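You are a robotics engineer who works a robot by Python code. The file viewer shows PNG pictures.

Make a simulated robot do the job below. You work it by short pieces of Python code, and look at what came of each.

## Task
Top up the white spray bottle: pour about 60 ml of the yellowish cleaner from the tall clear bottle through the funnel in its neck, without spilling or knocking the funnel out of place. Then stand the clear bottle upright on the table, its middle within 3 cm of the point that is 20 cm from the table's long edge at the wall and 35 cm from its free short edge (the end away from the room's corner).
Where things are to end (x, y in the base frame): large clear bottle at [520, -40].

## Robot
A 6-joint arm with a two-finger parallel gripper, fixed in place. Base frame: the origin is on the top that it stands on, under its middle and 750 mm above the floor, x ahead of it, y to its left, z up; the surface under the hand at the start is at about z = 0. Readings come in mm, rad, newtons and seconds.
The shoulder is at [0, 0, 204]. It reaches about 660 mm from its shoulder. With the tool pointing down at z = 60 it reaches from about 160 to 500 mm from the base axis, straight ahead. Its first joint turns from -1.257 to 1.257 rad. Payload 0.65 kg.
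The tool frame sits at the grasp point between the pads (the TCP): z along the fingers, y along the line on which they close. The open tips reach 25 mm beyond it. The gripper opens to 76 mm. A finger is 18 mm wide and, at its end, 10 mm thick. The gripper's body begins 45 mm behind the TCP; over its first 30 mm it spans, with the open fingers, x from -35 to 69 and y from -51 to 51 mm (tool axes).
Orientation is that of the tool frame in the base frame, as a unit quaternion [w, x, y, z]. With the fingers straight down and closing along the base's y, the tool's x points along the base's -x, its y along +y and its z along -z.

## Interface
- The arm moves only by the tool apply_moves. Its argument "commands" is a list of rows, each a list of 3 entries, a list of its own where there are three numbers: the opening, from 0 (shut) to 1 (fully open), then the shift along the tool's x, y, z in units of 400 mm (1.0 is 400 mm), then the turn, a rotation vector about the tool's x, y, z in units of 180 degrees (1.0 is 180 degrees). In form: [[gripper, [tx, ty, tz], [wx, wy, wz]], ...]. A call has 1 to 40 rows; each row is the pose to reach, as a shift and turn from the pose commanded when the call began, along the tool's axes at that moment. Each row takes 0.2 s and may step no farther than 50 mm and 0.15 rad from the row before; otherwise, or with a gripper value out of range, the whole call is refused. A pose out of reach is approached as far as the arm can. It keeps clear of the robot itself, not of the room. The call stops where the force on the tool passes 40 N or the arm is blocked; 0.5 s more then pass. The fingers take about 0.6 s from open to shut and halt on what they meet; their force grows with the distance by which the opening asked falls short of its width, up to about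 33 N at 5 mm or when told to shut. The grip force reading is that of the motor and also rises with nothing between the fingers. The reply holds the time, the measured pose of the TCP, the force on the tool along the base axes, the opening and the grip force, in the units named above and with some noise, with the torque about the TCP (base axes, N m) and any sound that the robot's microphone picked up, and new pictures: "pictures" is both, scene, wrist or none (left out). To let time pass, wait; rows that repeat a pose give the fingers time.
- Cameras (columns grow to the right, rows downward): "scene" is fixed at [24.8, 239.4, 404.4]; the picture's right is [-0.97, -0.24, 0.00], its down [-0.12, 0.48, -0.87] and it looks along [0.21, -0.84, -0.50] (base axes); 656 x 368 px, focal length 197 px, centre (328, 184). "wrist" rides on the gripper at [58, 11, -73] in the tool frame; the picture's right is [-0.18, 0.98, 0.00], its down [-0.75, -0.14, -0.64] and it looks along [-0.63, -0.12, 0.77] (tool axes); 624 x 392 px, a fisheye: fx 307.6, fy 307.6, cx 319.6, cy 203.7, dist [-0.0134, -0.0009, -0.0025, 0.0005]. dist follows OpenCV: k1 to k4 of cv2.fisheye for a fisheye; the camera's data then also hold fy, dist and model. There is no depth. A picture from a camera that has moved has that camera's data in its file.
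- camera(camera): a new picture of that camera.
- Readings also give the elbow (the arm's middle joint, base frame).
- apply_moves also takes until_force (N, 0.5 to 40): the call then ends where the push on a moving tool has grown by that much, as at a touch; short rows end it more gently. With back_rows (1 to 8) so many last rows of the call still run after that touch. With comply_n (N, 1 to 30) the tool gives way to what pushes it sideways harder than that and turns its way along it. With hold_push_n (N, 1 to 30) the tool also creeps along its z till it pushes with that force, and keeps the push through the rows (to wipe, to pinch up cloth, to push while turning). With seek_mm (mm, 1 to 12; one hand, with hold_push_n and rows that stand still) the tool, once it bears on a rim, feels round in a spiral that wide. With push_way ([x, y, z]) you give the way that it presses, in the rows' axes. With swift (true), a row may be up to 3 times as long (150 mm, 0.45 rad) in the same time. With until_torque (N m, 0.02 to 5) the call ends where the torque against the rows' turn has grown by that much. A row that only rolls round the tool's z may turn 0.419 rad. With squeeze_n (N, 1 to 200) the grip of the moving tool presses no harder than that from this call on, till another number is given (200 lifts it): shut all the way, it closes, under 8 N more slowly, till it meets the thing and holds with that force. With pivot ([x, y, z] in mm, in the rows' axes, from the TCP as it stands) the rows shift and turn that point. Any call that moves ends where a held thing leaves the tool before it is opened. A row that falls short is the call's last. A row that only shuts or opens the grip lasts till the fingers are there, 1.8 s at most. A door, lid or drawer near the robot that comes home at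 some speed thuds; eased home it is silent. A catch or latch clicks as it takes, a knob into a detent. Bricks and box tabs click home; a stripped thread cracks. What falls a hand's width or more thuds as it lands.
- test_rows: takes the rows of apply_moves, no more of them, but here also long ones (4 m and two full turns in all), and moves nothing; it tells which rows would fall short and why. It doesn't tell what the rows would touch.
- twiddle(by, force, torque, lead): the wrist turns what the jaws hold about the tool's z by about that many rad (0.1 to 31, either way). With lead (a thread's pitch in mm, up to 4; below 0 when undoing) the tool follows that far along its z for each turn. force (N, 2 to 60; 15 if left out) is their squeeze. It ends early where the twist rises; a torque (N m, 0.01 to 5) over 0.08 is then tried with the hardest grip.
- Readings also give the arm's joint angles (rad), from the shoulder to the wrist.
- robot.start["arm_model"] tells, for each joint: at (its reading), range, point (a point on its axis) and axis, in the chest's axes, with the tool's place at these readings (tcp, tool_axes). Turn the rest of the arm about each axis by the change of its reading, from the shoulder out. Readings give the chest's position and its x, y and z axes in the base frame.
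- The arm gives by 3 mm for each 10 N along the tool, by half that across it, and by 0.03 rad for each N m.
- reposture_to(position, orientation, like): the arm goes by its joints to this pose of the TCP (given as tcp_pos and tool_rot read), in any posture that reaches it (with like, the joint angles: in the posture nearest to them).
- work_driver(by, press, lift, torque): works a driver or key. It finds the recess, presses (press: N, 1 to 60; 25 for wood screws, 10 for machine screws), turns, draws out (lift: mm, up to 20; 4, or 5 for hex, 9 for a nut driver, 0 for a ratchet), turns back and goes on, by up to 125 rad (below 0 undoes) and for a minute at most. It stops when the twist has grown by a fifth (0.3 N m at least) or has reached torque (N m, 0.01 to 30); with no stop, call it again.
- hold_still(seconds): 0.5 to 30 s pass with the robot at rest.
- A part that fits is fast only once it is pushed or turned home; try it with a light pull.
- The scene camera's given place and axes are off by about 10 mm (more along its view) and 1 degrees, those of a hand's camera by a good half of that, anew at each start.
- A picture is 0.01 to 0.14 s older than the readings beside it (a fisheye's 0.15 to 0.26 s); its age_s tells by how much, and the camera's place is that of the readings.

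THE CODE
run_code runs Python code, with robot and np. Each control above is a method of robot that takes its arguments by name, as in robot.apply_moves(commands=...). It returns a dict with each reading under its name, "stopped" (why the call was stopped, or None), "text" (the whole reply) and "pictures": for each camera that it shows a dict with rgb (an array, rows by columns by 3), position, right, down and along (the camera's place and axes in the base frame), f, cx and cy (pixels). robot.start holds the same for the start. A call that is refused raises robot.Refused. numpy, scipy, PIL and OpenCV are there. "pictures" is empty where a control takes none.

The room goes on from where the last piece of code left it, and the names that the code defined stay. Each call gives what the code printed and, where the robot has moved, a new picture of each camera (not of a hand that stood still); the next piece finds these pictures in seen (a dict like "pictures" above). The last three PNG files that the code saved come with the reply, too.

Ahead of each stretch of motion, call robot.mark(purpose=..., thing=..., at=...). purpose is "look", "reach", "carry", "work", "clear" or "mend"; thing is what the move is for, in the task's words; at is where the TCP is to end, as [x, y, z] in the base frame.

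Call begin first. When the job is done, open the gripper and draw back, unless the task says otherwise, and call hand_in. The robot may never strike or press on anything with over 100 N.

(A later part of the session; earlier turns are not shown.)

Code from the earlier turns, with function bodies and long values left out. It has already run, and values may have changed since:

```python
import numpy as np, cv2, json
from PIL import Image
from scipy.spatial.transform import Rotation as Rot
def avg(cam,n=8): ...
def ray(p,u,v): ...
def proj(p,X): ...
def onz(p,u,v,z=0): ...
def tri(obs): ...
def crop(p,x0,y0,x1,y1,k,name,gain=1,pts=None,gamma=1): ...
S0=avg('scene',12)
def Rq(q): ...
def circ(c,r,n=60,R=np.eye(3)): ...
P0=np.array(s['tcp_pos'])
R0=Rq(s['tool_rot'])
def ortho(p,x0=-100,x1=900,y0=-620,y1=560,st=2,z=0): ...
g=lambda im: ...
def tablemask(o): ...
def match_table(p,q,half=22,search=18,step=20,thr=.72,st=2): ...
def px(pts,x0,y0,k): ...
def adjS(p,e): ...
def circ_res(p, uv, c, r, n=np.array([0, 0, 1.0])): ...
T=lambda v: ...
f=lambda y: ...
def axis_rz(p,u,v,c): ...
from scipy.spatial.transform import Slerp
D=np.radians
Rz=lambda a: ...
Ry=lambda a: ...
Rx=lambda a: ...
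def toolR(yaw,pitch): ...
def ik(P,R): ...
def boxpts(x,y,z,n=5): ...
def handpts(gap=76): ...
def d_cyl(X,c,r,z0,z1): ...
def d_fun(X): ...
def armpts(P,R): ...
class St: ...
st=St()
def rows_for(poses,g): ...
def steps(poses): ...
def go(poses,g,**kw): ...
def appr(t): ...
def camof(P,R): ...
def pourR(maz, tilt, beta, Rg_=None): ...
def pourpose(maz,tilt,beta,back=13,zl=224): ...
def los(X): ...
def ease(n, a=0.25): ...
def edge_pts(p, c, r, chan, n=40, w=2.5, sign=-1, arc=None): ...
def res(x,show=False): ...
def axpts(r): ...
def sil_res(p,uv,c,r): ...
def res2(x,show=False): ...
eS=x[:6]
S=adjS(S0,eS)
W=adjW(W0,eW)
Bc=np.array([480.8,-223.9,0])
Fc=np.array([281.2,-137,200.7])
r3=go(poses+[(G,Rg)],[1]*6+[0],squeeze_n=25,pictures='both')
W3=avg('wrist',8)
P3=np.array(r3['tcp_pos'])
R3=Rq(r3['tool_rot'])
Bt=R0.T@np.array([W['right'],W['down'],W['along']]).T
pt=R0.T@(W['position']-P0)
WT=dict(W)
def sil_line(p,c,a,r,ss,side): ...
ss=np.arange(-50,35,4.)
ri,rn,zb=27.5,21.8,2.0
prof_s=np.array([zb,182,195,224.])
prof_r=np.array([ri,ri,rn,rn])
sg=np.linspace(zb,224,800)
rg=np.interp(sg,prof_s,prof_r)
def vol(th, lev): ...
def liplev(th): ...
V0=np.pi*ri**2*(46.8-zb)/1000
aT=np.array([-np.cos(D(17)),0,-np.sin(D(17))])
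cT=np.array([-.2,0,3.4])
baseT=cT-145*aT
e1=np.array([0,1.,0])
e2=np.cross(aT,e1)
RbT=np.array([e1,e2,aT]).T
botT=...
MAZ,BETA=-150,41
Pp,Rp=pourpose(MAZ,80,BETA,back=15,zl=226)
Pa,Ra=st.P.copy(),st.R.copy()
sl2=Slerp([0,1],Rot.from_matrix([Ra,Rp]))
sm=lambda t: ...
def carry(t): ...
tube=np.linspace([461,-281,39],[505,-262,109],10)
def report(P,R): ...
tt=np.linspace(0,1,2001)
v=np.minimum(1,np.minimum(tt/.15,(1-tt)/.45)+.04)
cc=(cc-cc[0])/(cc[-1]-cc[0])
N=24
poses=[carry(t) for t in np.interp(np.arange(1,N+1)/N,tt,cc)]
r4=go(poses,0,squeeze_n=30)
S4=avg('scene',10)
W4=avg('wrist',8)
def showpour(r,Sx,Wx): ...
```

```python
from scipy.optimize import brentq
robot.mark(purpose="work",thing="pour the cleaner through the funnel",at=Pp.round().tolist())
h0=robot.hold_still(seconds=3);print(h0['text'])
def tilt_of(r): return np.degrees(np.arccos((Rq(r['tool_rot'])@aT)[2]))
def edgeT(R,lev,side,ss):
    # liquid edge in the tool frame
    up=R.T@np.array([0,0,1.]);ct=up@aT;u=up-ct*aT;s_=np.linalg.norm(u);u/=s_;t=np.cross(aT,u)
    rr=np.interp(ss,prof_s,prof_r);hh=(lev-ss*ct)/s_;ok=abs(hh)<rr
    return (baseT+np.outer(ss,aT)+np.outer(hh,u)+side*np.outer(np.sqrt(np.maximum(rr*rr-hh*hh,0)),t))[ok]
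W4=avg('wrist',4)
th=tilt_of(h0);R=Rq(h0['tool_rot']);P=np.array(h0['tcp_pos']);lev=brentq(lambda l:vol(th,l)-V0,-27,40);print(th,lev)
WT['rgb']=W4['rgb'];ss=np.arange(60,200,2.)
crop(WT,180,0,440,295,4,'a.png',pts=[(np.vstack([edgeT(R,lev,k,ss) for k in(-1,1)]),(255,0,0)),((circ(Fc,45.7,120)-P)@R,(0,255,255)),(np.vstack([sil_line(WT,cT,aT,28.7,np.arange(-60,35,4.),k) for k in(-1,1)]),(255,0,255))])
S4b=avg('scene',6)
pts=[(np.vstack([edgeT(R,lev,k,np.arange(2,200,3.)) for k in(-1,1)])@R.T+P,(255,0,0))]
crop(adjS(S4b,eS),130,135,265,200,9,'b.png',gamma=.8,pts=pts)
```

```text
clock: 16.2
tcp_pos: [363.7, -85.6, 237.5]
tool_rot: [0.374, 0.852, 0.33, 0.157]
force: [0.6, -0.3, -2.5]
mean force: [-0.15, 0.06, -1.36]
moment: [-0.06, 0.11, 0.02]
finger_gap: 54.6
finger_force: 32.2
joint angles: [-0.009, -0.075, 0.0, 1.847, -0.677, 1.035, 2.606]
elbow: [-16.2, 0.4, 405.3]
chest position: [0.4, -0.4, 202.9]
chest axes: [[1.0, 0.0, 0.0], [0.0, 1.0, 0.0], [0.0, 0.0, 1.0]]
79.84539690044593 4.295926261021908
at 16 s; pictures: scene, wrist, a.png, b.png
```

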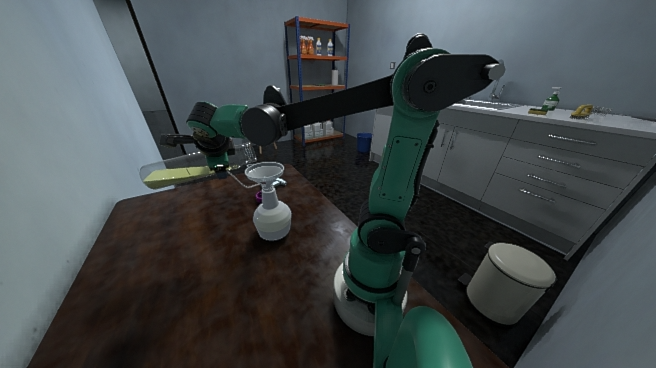

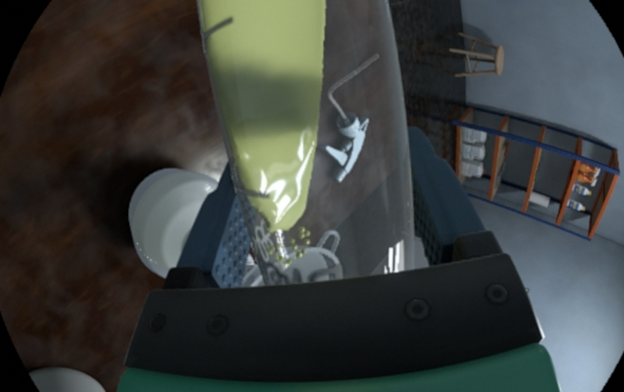

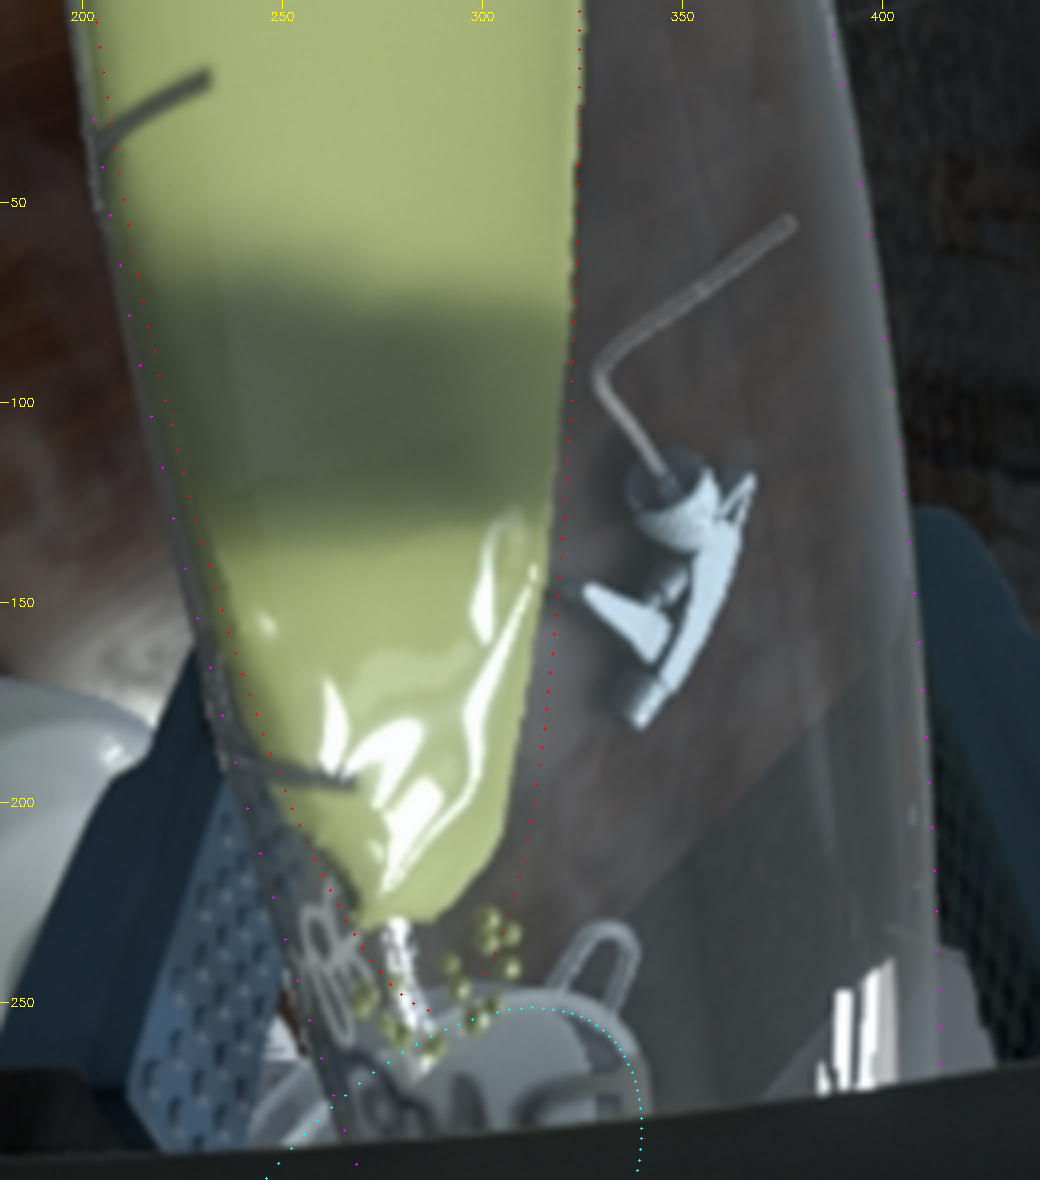

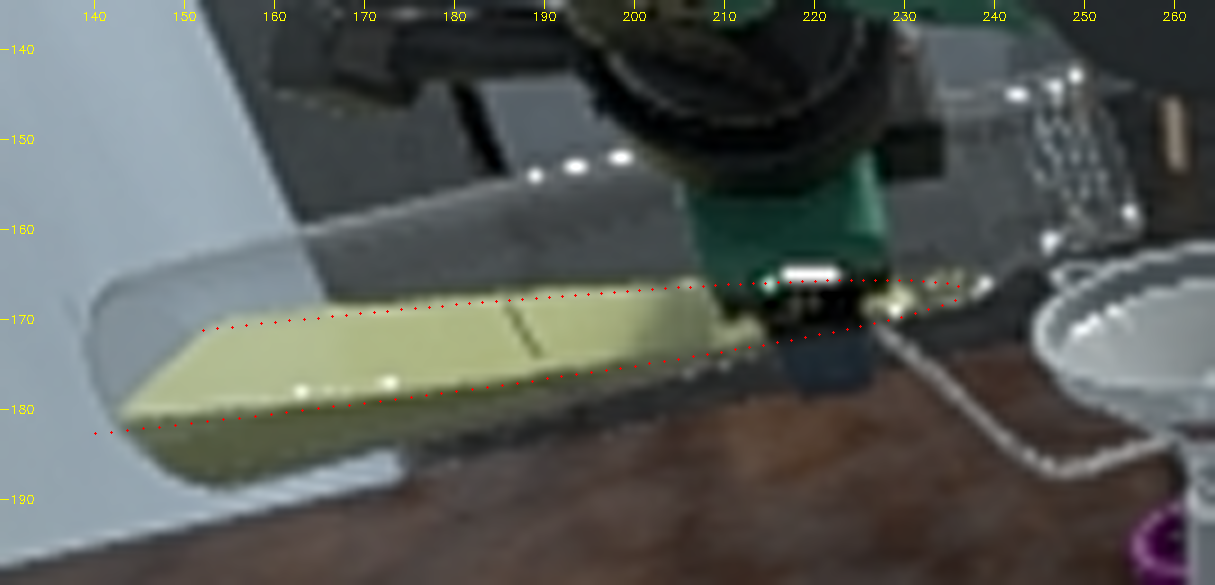

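```python
def est(rgb,R,rows=range(6,110,3),show=False):
    im=np.asarray(rgb,float);ch=(im[...,1]-im[...,2])/(im[...,1]+12)
    ch=cv2.GaussianBlur(ch,(0,0),.8);up=R.T@np.array([0,0,1.]);out=[]
    for v in rows:
        row=ch[v-1:v+2].mean(0);seg=row[215:385]>.12
        if seg.sum()<15: continue
        lab,n=__import__('scipy.ndimage').ndimage.label(seg);k=np.argmax(np.bincount(lab)[1:])+1;u=215+np.where(lab==k)[0][-1]
        g=-np.gradient(cv2.GaussianBlur(im[...,1],(0,0),.7)[v-1:v+2].mean(0))[u-5:u+5];g=np.maximum(g,0)**2
        ue=(g@np.arange(u-5,u+5))/g.sum()
        d=ray(WT,ue,v);e=WT['position']-baseT;dp=d-(d@aT)*aT;ep=e-(e@aT)*aT
        a,b,c=dp@dp,2*dp@ep,ep@ep-ri**2;t=(-b+np.sqrt(b*b-4*a*c))/(2*a);X=e+t*d
        out.append((X@aT,X@up,ue,v))
    out=np.array(out);th=np.degrees(np.arccos(up@aT));lev=np.median(out[:,1])
    if show: print('s',out[[0,-1],0].round(),'slope deg',np.degrees(np.polyfit(out[:,0],out[:,1],1)[0]).round(2),'sd',out[:,1].std().round(2))
    return th,lev,vol(th,lev),lev-liplev(th)
E0=est(W4['rgb'],Rq(h0['tool_rot']),show=True);print('before',np.round(E0,2))
def pp(th): return pourpose(MAZ,th,BETA,back=np.interp(th,[80,88],[15,14.5]),zl=np.interp(th,[80,88],[226,221]))
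ths=80+6*np.sin(np.linspace(0,np.pi/2*.9,14)[1:])/np.sin(np.pi/2*.9)
print(ths.round(1),[round(d_fun(botT@pp(t)[1].T+pp(t)[0])) for t in (82,84,86,88,90)])
robot.mark(purpose="work",thing="pour the cleaner through the funnel",at=pp(88.5)[0].round().tolist())
r5=go([pp(t) for t in ths],0,pictures='both')
print(np.round(est(r5['pictures']['wrist']['rgb'],Rq(r5['tool_rot']),show=True),2))
def strip(ps,name,box=(225,135,300,245),k=6):
    Image.fromarray(np.hstack([cv2.resize(np.clip(255*(np.asarray(p['rgb'],float)[box[1]:box[3],box[0]:box[2]]/255)**.8,0,255).astype(np.uint8),None,fx=k,fy=k,interpolation=cv2.INTER_CUBIC) for p in ps])).save(name)
ps=[r5['pictures']['scene']]
for i in range(2):
    ps.append(robot.camera(camera='scene')['pictures']['scene']);w=robot.camera(camera='wrist')['pictures']['wrist']
    print(np.round(est(w['rgb'],Rq(r5['tool_rot'])),2))
strip(ps,'a.png');crop(w,180,0,440,295,3,'b.png')
```

```text
s [ 78. 119.] slope deg -1.4 sd 0.33
before [ 79.85   3.94 103.64 -14.09]
[80.7 81.3 81.9 82.6 83.1 83.7 84.2 84.6 85.  85.4 85.7 85.9 86. ] [12, 12, 12, 12, 14]
clock: 19.2
tcp_pos: [361.7, -88.0, 241.2]
tool_rot: [0.366, 0.854, 0.307, 0.206]
force: [0.1, 0.4, -1.3]
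moment: [-0.01, 0.06, 0.0]
finger_gap: 54.6
finger_force: 32.6
joint angles: [0.021, -0.136, 0.0, 1.84, -0.644, 0.942, 2.646]
elbow: [-26.0, 2.4, 401.1]
joints allow a turn about the tool's z of: [0.349, -5.585]
chest position: [0.4, -0.4, 202.9]
chest axes: [[1.0, 0.0, 0.0], [0.0, 1.0, 0.0], [0.0, 0.0, 1.0]]
stopped: None | err [ 0.  -0.4 -0.7] [ 0.16 -0.05  0.06]
s [ 77. 120.] slope deg 0.0 sd 0.12
[ 86.12  -5.24 107.52   1.36]
[ 86.12  -5.71 102.87   0.89]
[ 86.12  -5.69 103.11   0.91]
at 20 s; pictures: scene, wrist, a.png, b.png
```

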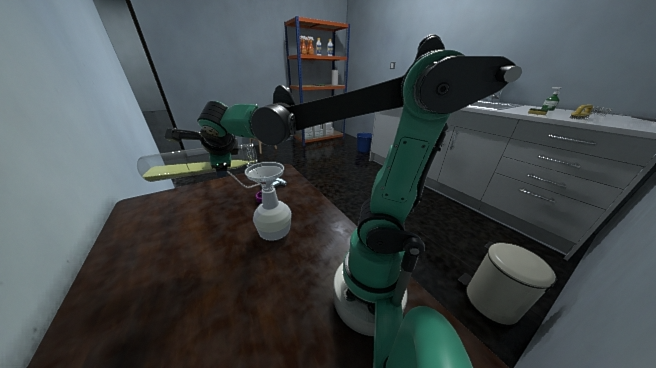

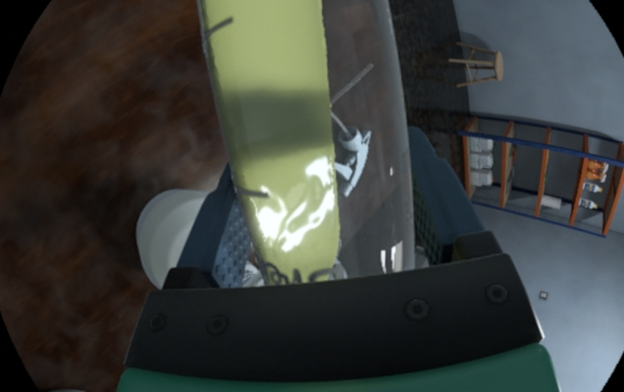

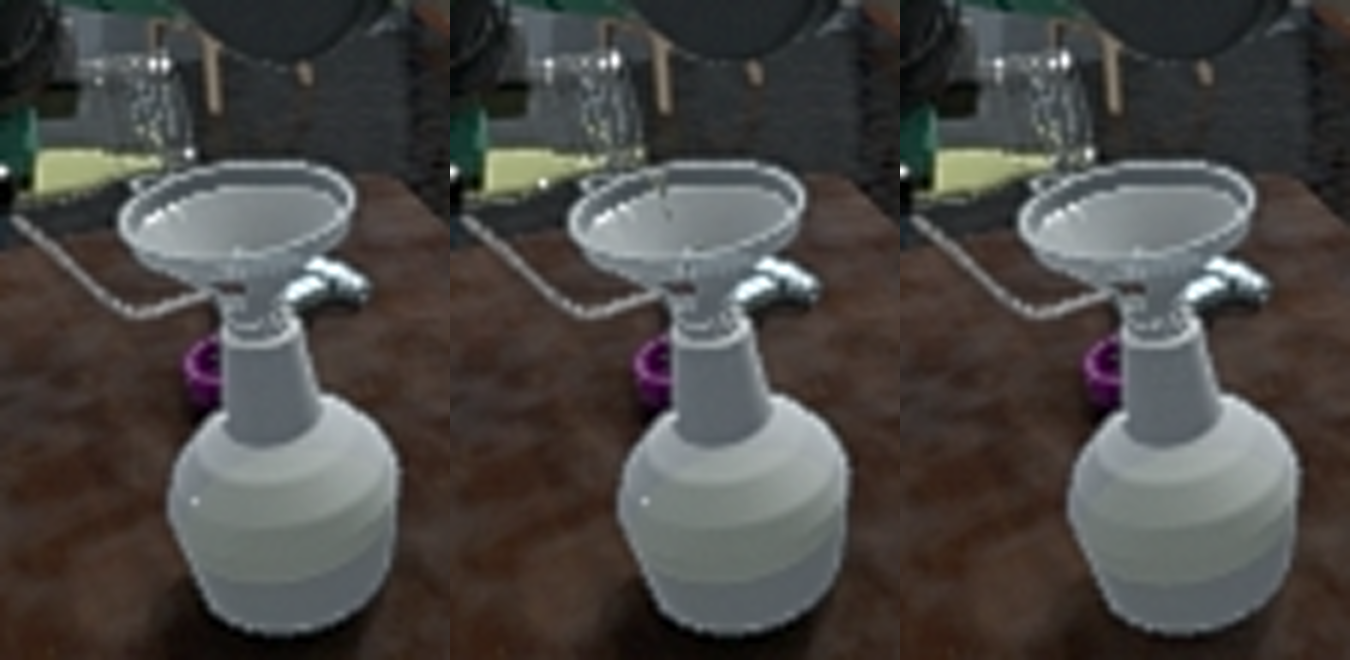

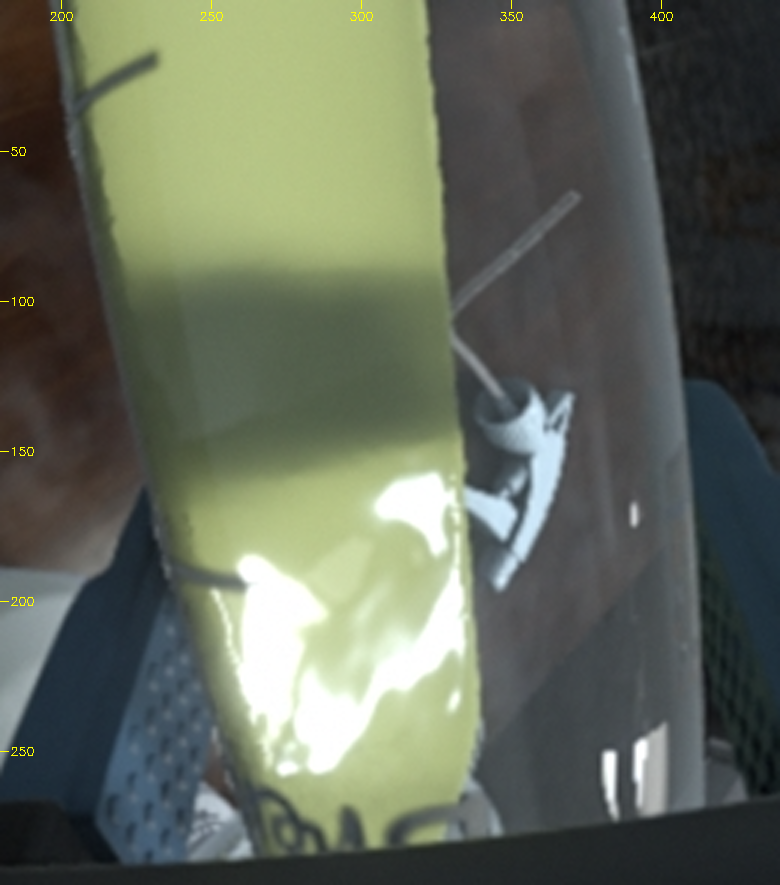

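```python
def watch(r,n=3):
    R=Rq(r['tool_rot']);ps=[r['pictures']['scene']];ws=[r['pictures']['wrist']]
    for i in range(n-1):
        ps.append(robot.camera(camera='scene')['pictures']['scene']);ws.append(robot.camera(camera='wrist')['pictures']['wrist'])
    for w in ws: print(np.round(est(w['rgb'],R,show=True),2))
    strip(ps,'a.png');crop(ws[-1],180,0,440,295,3,'b.png')
r6=go([pp(t) for t in np.linspace(86,87.6,13)[1:]],0,pictures='both')
watch(r6)
```

```text
clock: 25.8
tcp_pos: [360.8, -86.6, 243.8]
tool_rot: [0.364, 0.853, 0.302, 0.219]
force: [0.1, -0.1, -0.7]
moment: [0.0, 0.06, 0.0]
finger_gap: 54.6
finger_force: 32.5
joint angles: [0.024, -0.152, 0.0, 1.836, -0.641, 0.922, 2.66]
elbow: [-29.7, 0.6, 401.2]
joints allow a turn about the tool's z of: [0.349, -5.585]
chest position: [0.4, -0.4, 202.9]
chest axes: [[1.0, 0.0, 0.0], [0.0, 1.0, 0.0], [0.0, 0.0, 1.0]]
stopped: None | err [-0.3  1.4  0.7] [ 0.09 -0.1   0.2 ]
s [ 77. 120.] slope deg -0.18 sd 0.22
[ 87.73  -8.72 101.47   4.19]
s [ 77. 120.] slope deg -0.25 sd 0.12
[87.73 -9.32 95.48  3.59]
s [ 76. 119.] slope deg -1.28 sd 0.3
[ 87.73 -11.16  77.79   1.75]
at 26 s; pictures: scene, wrist, a.png, b.png
```

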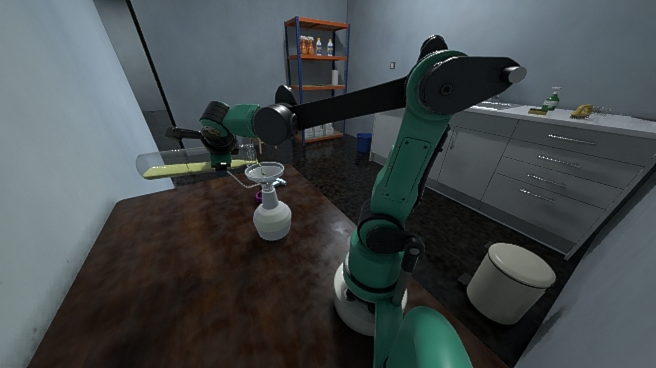

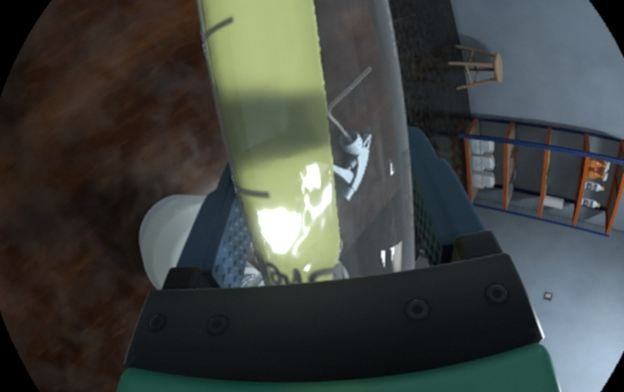

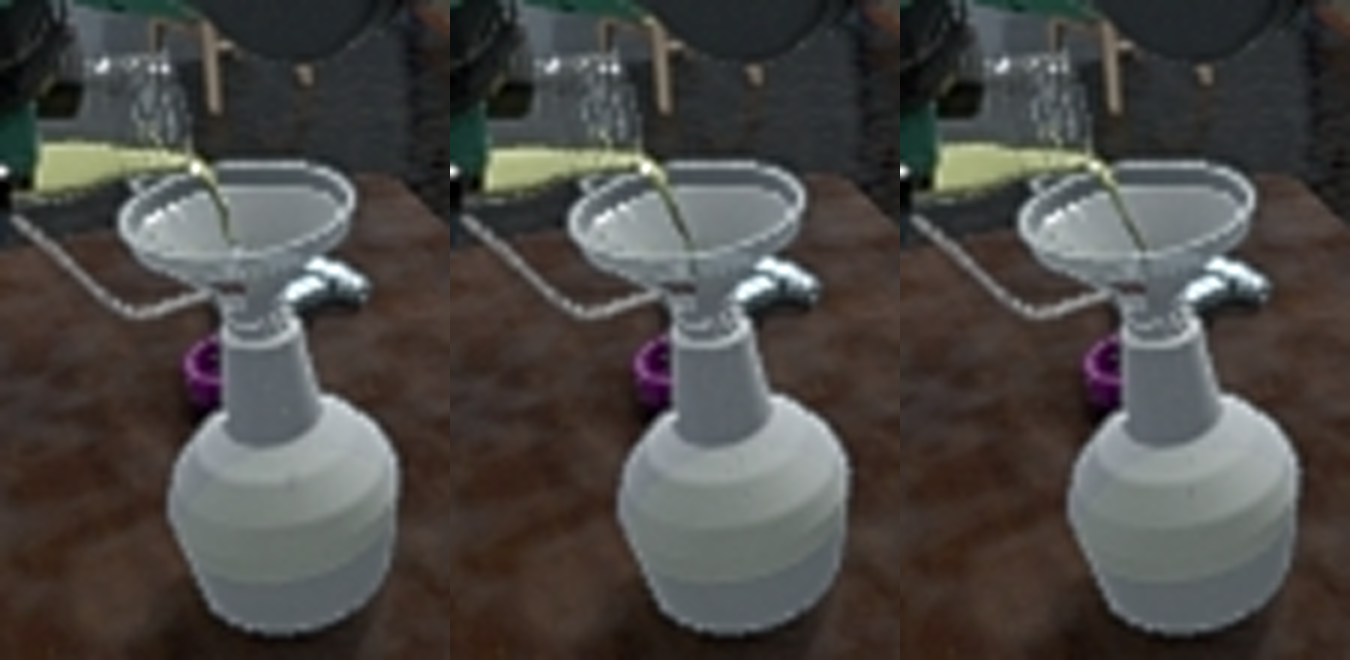

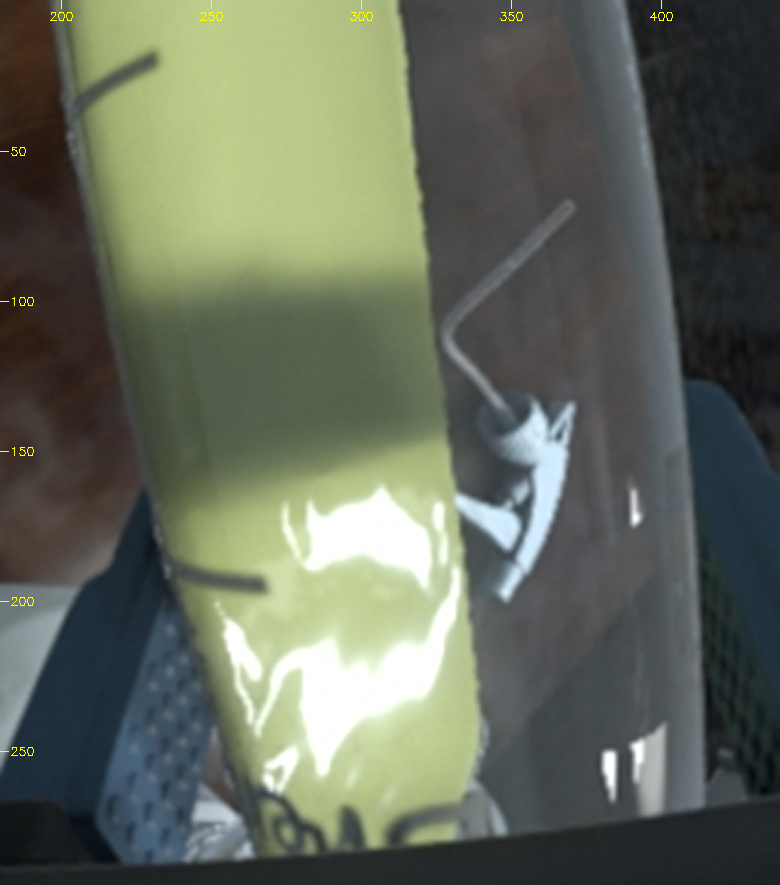

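```python
R=Rq(r6['tool_rot']);ps=[]
for i in range(4):
    a=robot.camera(camera='wrist');w=a['pictures']['wrist'];print(np.round(est(w['rgb'],R,show=True),2),w['age_s'])
    if i!=1: ps.append(robot.camera(camera='scene')['pictures']['scene'])
strip(ps,'a.png');crop(w,180,0,440,295,3,'b.png')
```

```text
s [ 76. 119.] slope deg -0.01 sd 0.1
[ 87.73 -11.67  73.07   1.24] 0.2
s [ 76. 119.] slope deg -1.04 sd 0.27
[ 87.73 -12.    70.07   0.9 ] 0.196
s [ 76. 119.] slope deg -0.04 sd 0.09
[ 87.73 -11.68  72.97   1.22] 0.182
s [ 76. 119.] slope deg -0.05 sd 0.11
[ 87.73 -11.69  72.95   1.22] 0.201
at 31 s; pictures: a.png, b.png
```

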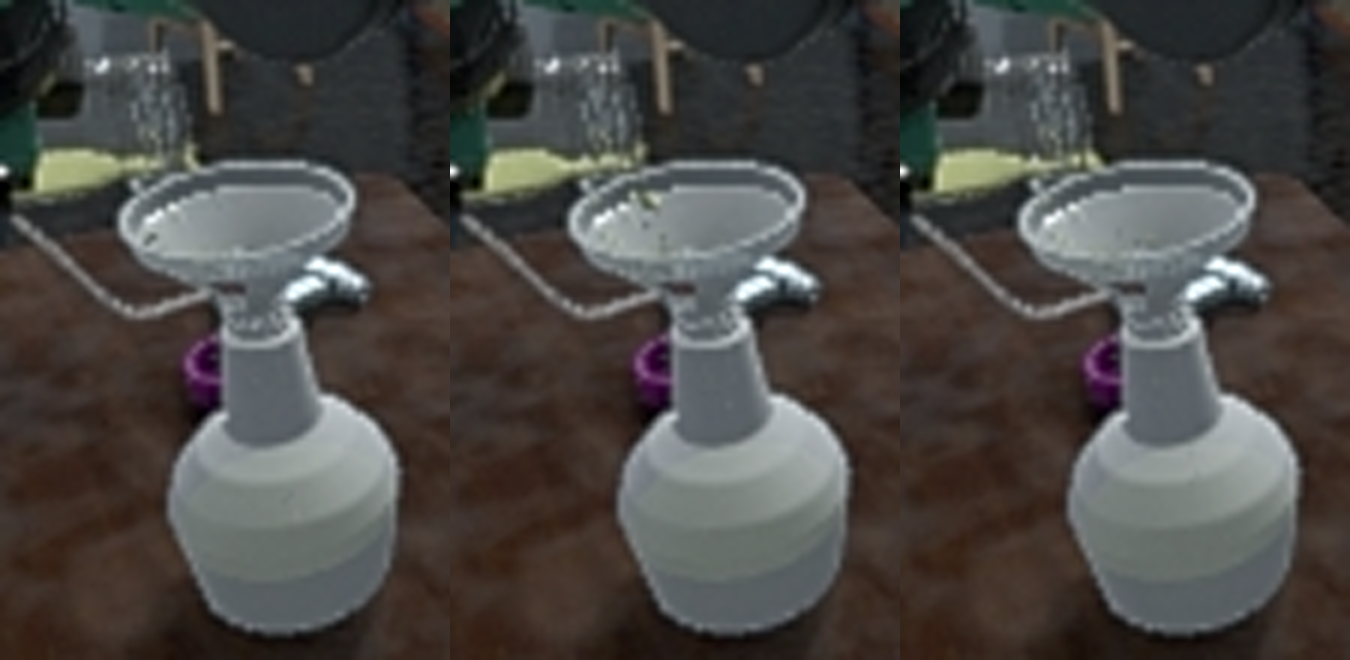

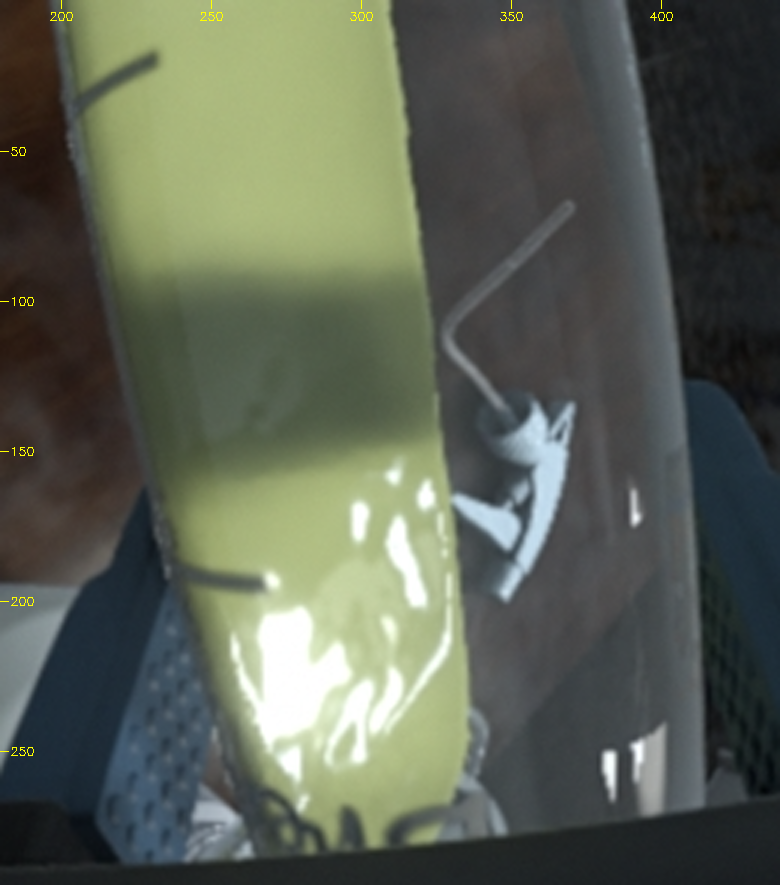

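```python
r7=go([pp(t) for t in np.linspace(87.6,89.05,10)[1:]],0,pictures='both')
R=Rq(r7['tool_rot']);ps=[r7['pictures']['scene']];Ws=[r7['pictures']['wrist']]
for i in range(5):
    Ws.append(robot.camera(camera='wrist')['pictures']['wrist'])
    if i in(1,4): ps.append(robot.camera(camera='scene')['pictures']['scene'])
for w in Ws: print(np.round(est(w['rgb'],R,show=True),2))
strip(ps,'a.png');crop(Ws[-1],180,0,440,295,3,'b.png')
```

```text
clock: 35.8
tcp_pos: [359.8, -88.2, 244.7]
tool_rot: [0.363, 0.854, 0.296, 0.228]
force: [0.6, 0.1, -0.1]
moment: [-0.02, 0.02, 0.02]
finger_gap: 54.6
finger_force: 32.3
joint angles: [0.031, -0.171, 0.0, 1.829, -0.632, 0.902, 2.667]
elbow: [-32.0, -0.8, 400.0]
joints allow a turn about the tool's z of: [0.349, -5.585]
chest position: [0.4, -0.4, 202.9]
chest axes: [[1.0, 0.0, 0.0], [0.0, 1.0, 0.0], [0.0, 0.0, 1.0]]
stopped: None | err [-0.8  0.1 -0.2] [-0.04  0.09 -0.02]
s [ 76. 119.] slope deg -0.31 sd 0.17
[ 88.96 -14.37  68.44   3.34]
s [ 75. 119.] slope deg 0.68 sd 0.19
[ 88.96 -15.59  57.6    2.13]
s [ 76. 119.] slope deg -0.37 sd 0.15
[ 88.96 -14.93  63.37   2.78]
s [ 75. 119.] slope deg 0.05 sd 0.07
[ 88.96 -15.63  57.24   2.09]
s [ 75. 119.] slope deg 0.34 sd 0.16
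[ 88.96 -15.12  61.73   2.6 ]
s [ 75. 119.] slope deg 0.43 sd 0.11
[ 88.96 -15.71  56.58   2.01]
at 37 s; pictures: scene, wrist, a.png, b.png
```

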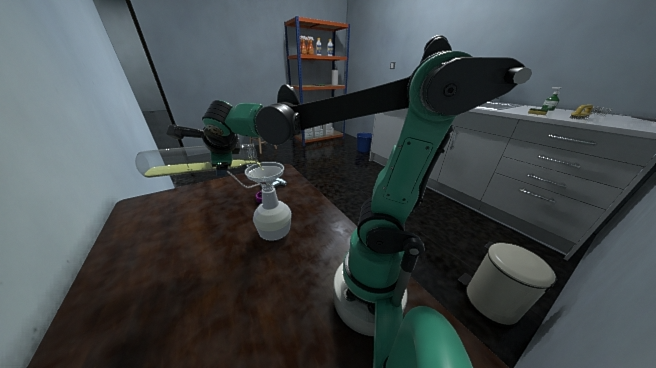

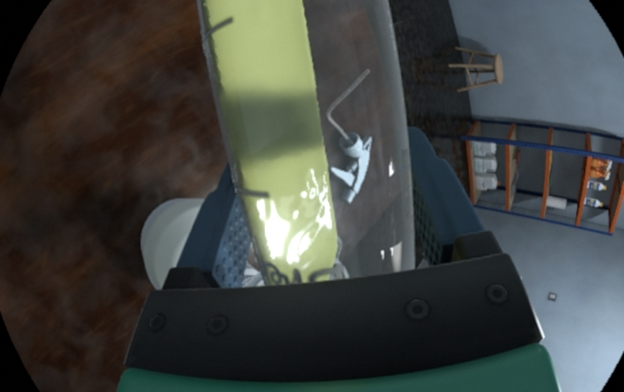

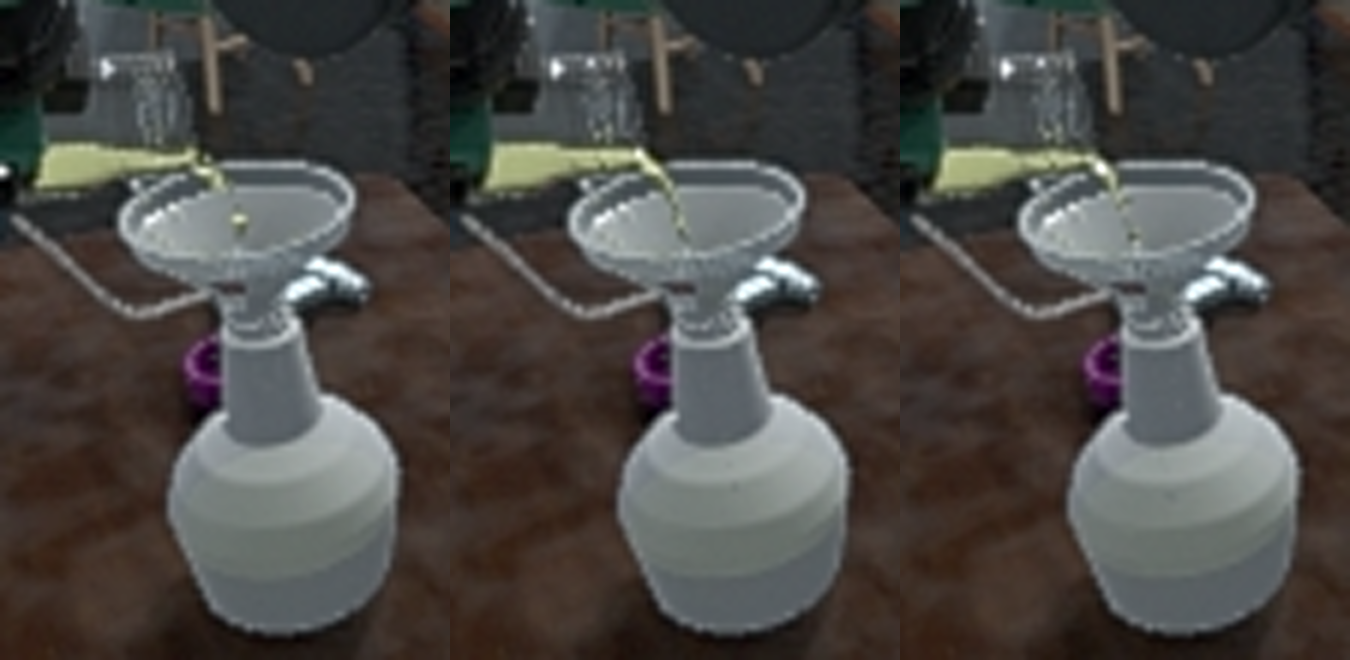

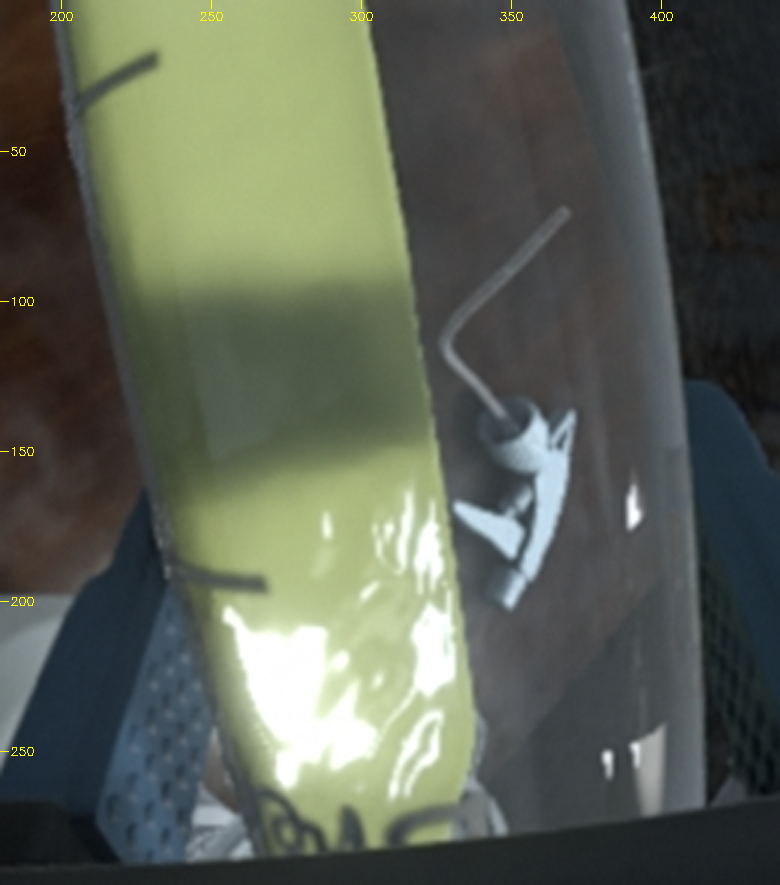

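```python
Ws=[];ps=[]
for i in range(8):
    Ws.append(robot.camera(camera='wrist')['pictures']['wrist'])
    if i in(0,3,7): ps.append(robot.camera(camera='scene')['pictures']['scene'])
E=np.array([est(w['rgb'],R) for w in Ws]);print(E.round(2),E.mean(0))
strip(ps,'a.png')
def spraylev(p):
    im=np.asarray(p['rgb'],float);ch=(im[...,1]-im[...,2])/im.sum(2)*300
    return ch[224:238,268:278].mean(1)
print(np.arange(224,238));print(spraylev(S0).round(1));print(spraylev(S4).round(1));print(np.mean([spraylev(p) for p in ps],0).round(1))
```

```text
[[ 88.96 -16.93  46.4    0.79]
 [ 88.96 -16.97  46.1    0.75]
 [ 88.96 -17.08  45.22   0.64]
 [ 88.96 -17.07  45.24   0.64]
 [ 88.96 -17.19  44.32   0.53]
 [ 88.96 -17.18  44.42   0.54]
 [ 88.96 -17.3   43.43   0.41]
 [ 88.96 -17.07  45.28   0.65]] [ 88.957 -17.098  45.051   0.62 ]
[224 225 226 227 228 229 230 231 232 233 234 235 236 237]
code26:9: RuntimeWarning: invalid value encountered in divide
  im=np.asarray(p['rgb'],float);ch=(im[...,1]-im[...,2])/im.sum(2)*300
[ 6.   6.   6.1  6.2  6.1  5.7  4.6  2.  -1.2 -3.5 -4.5 -4.6 -4.7 -5. ]
[ 5.8  5.9  5.7  5.6  5.5  5.2  4.1  1.7 -1.7 -4.  -4.6 -4.8 -4.9 -5.6]
[ 5.9  5.9  5.9  5.7  5.3  3.7  1.3 -1.4 -3.3 -3.6 -4.3 -4.5 -4.6 -5.2]
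at 41 s; pictures: a.png
```

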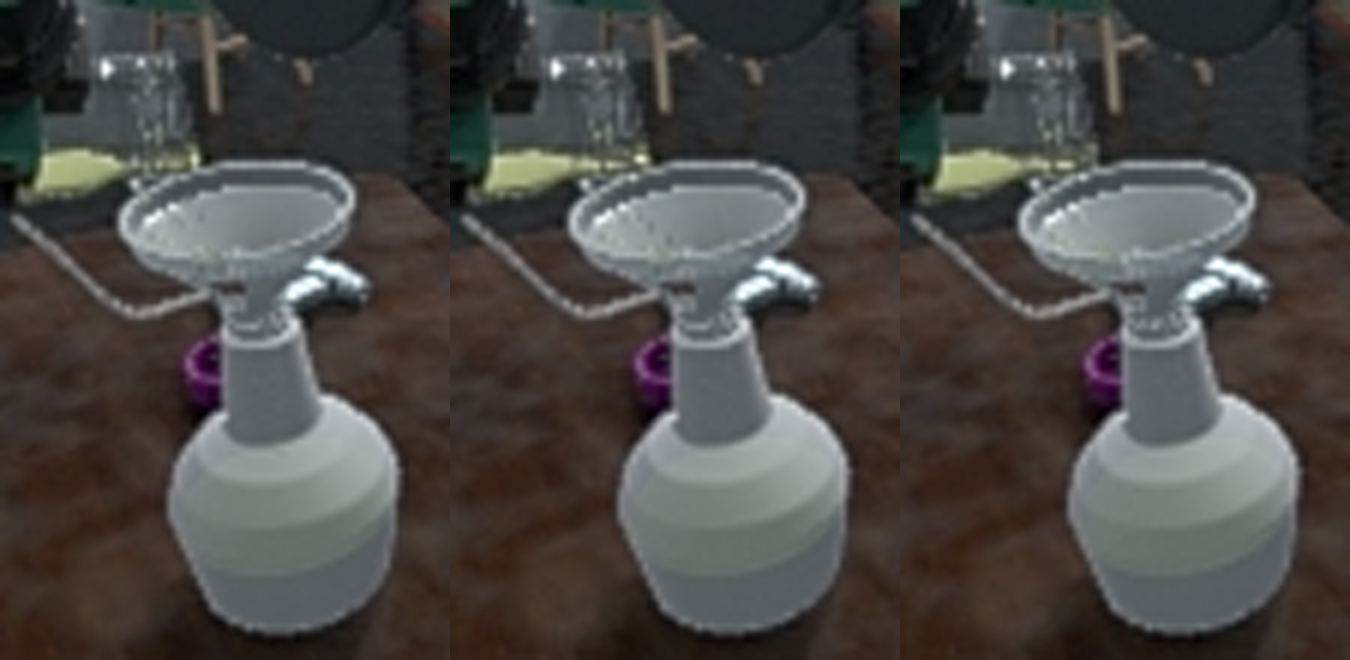

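```python
h1=robot.hold_still(seconds=3);print(h1['text'])
S8=avg('scene',10);W8=avg('wrist',6);R=Rq(h1['tool_rot']);P=np.array(h1['tcp_pos'])
E8=est(W8['rgb'],R,show=True);print(np.round(E8,2));print(spraylev(S8).round(1))
hd=(S['position']-Fc)[:2];hd/=np.linalg.norm(hd)
for z in(20,25,30,35,40,45,50): 
    rr=np.interp(z,[8,60],[45,51]);print(z,proj(S,np.r_[Fc[:2]+hd*rr,z])[0].round(2),proj(S,np.r_[Fc[:2]-hd*rr,z])[0].round(2))
def chrom(p,box,k):
    im=np.asarray(p['rgb'],float)[box[1]:box[3],box[0]:box[2]];ch=(im[...,1]-im[...,2])/(im.sum(2)+1)*300
    return cv2.resize(np.clip((ch+8)*14,0,255).astype(np.uint8),None,fx=k,fy=k,interpolation=cv2.INTER_CUBIC)
Image.fromarray(np.hstack([chrom(p,(245,158,298,245),10) for p in(S0,S4,S8)])).save('a.png')
pts=[(np.vstack([edgeT(R,E8[1],k,np.arange(2,200,3.)) for k in(-1,1)])@R.T+P,(255,0,0))]
crop(adjS(S8,eS),130,135,265,200,9,'b.png',gamma=.8,pts=pts)
WT['rgb']=W8['rgb'];crop(WT,180,0,440,295,4,'c.png',pts=[(np.vstack([edgeT(R,E8[1],k,np.arange(60,200,2.)) for k in(-1,1)]),(255,0,0))])
```

```text
clock: 47.1
tcp_pos: [359.9, -88.1, 244.6]
tool_rot: [0.363, 0.854, 0.296, 0.228]
force: [-0.1, 0.3, -0.7]
mean force: [-0.2, -0.08, -1.07]
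moment: [-0.02, -0.01, -0.01]
finger_gap: 54.6
finger_force: 31.6
joint angles: [0.031, -0.169, 0.0, 1.829, -0.632, 0.902, 2.667]
elbow: [-32.0, -0.8, 400.0]
chest position: [0.4, -0.4, 202.9]
chest axes: [[1.0, 0.0, 0.0], [0.0, 1.0, 0.0], [0.0, 0.0, 1.0]]
s [ 75. 119.] slope deg -0.44 sd 0.11
[ 88.96 -17.41  42.6    0.31]
[ 5.8  5.8  5.9  5.7  5.   3.3  0.7 -2.  -3.3 -3.9 -4.1 -4.4 -4.7 -5.1]
20 [275.23 235.47] [271.84 215.1 ]
25 [275.03 234.27] [271.61 213.73]
30 [274.83 233.05] [271.38 212.34]
35 [274.62 231.82] [271.15 210.95]
40 [274.42 230.58] [270.92 209.55]
45 [274.21 229.32] [270.68 208.14]
50 [274.   228.05] [270.44 206.71]
at 49 s; pictures: scene, wrist, a.png, b.png, c.png
```

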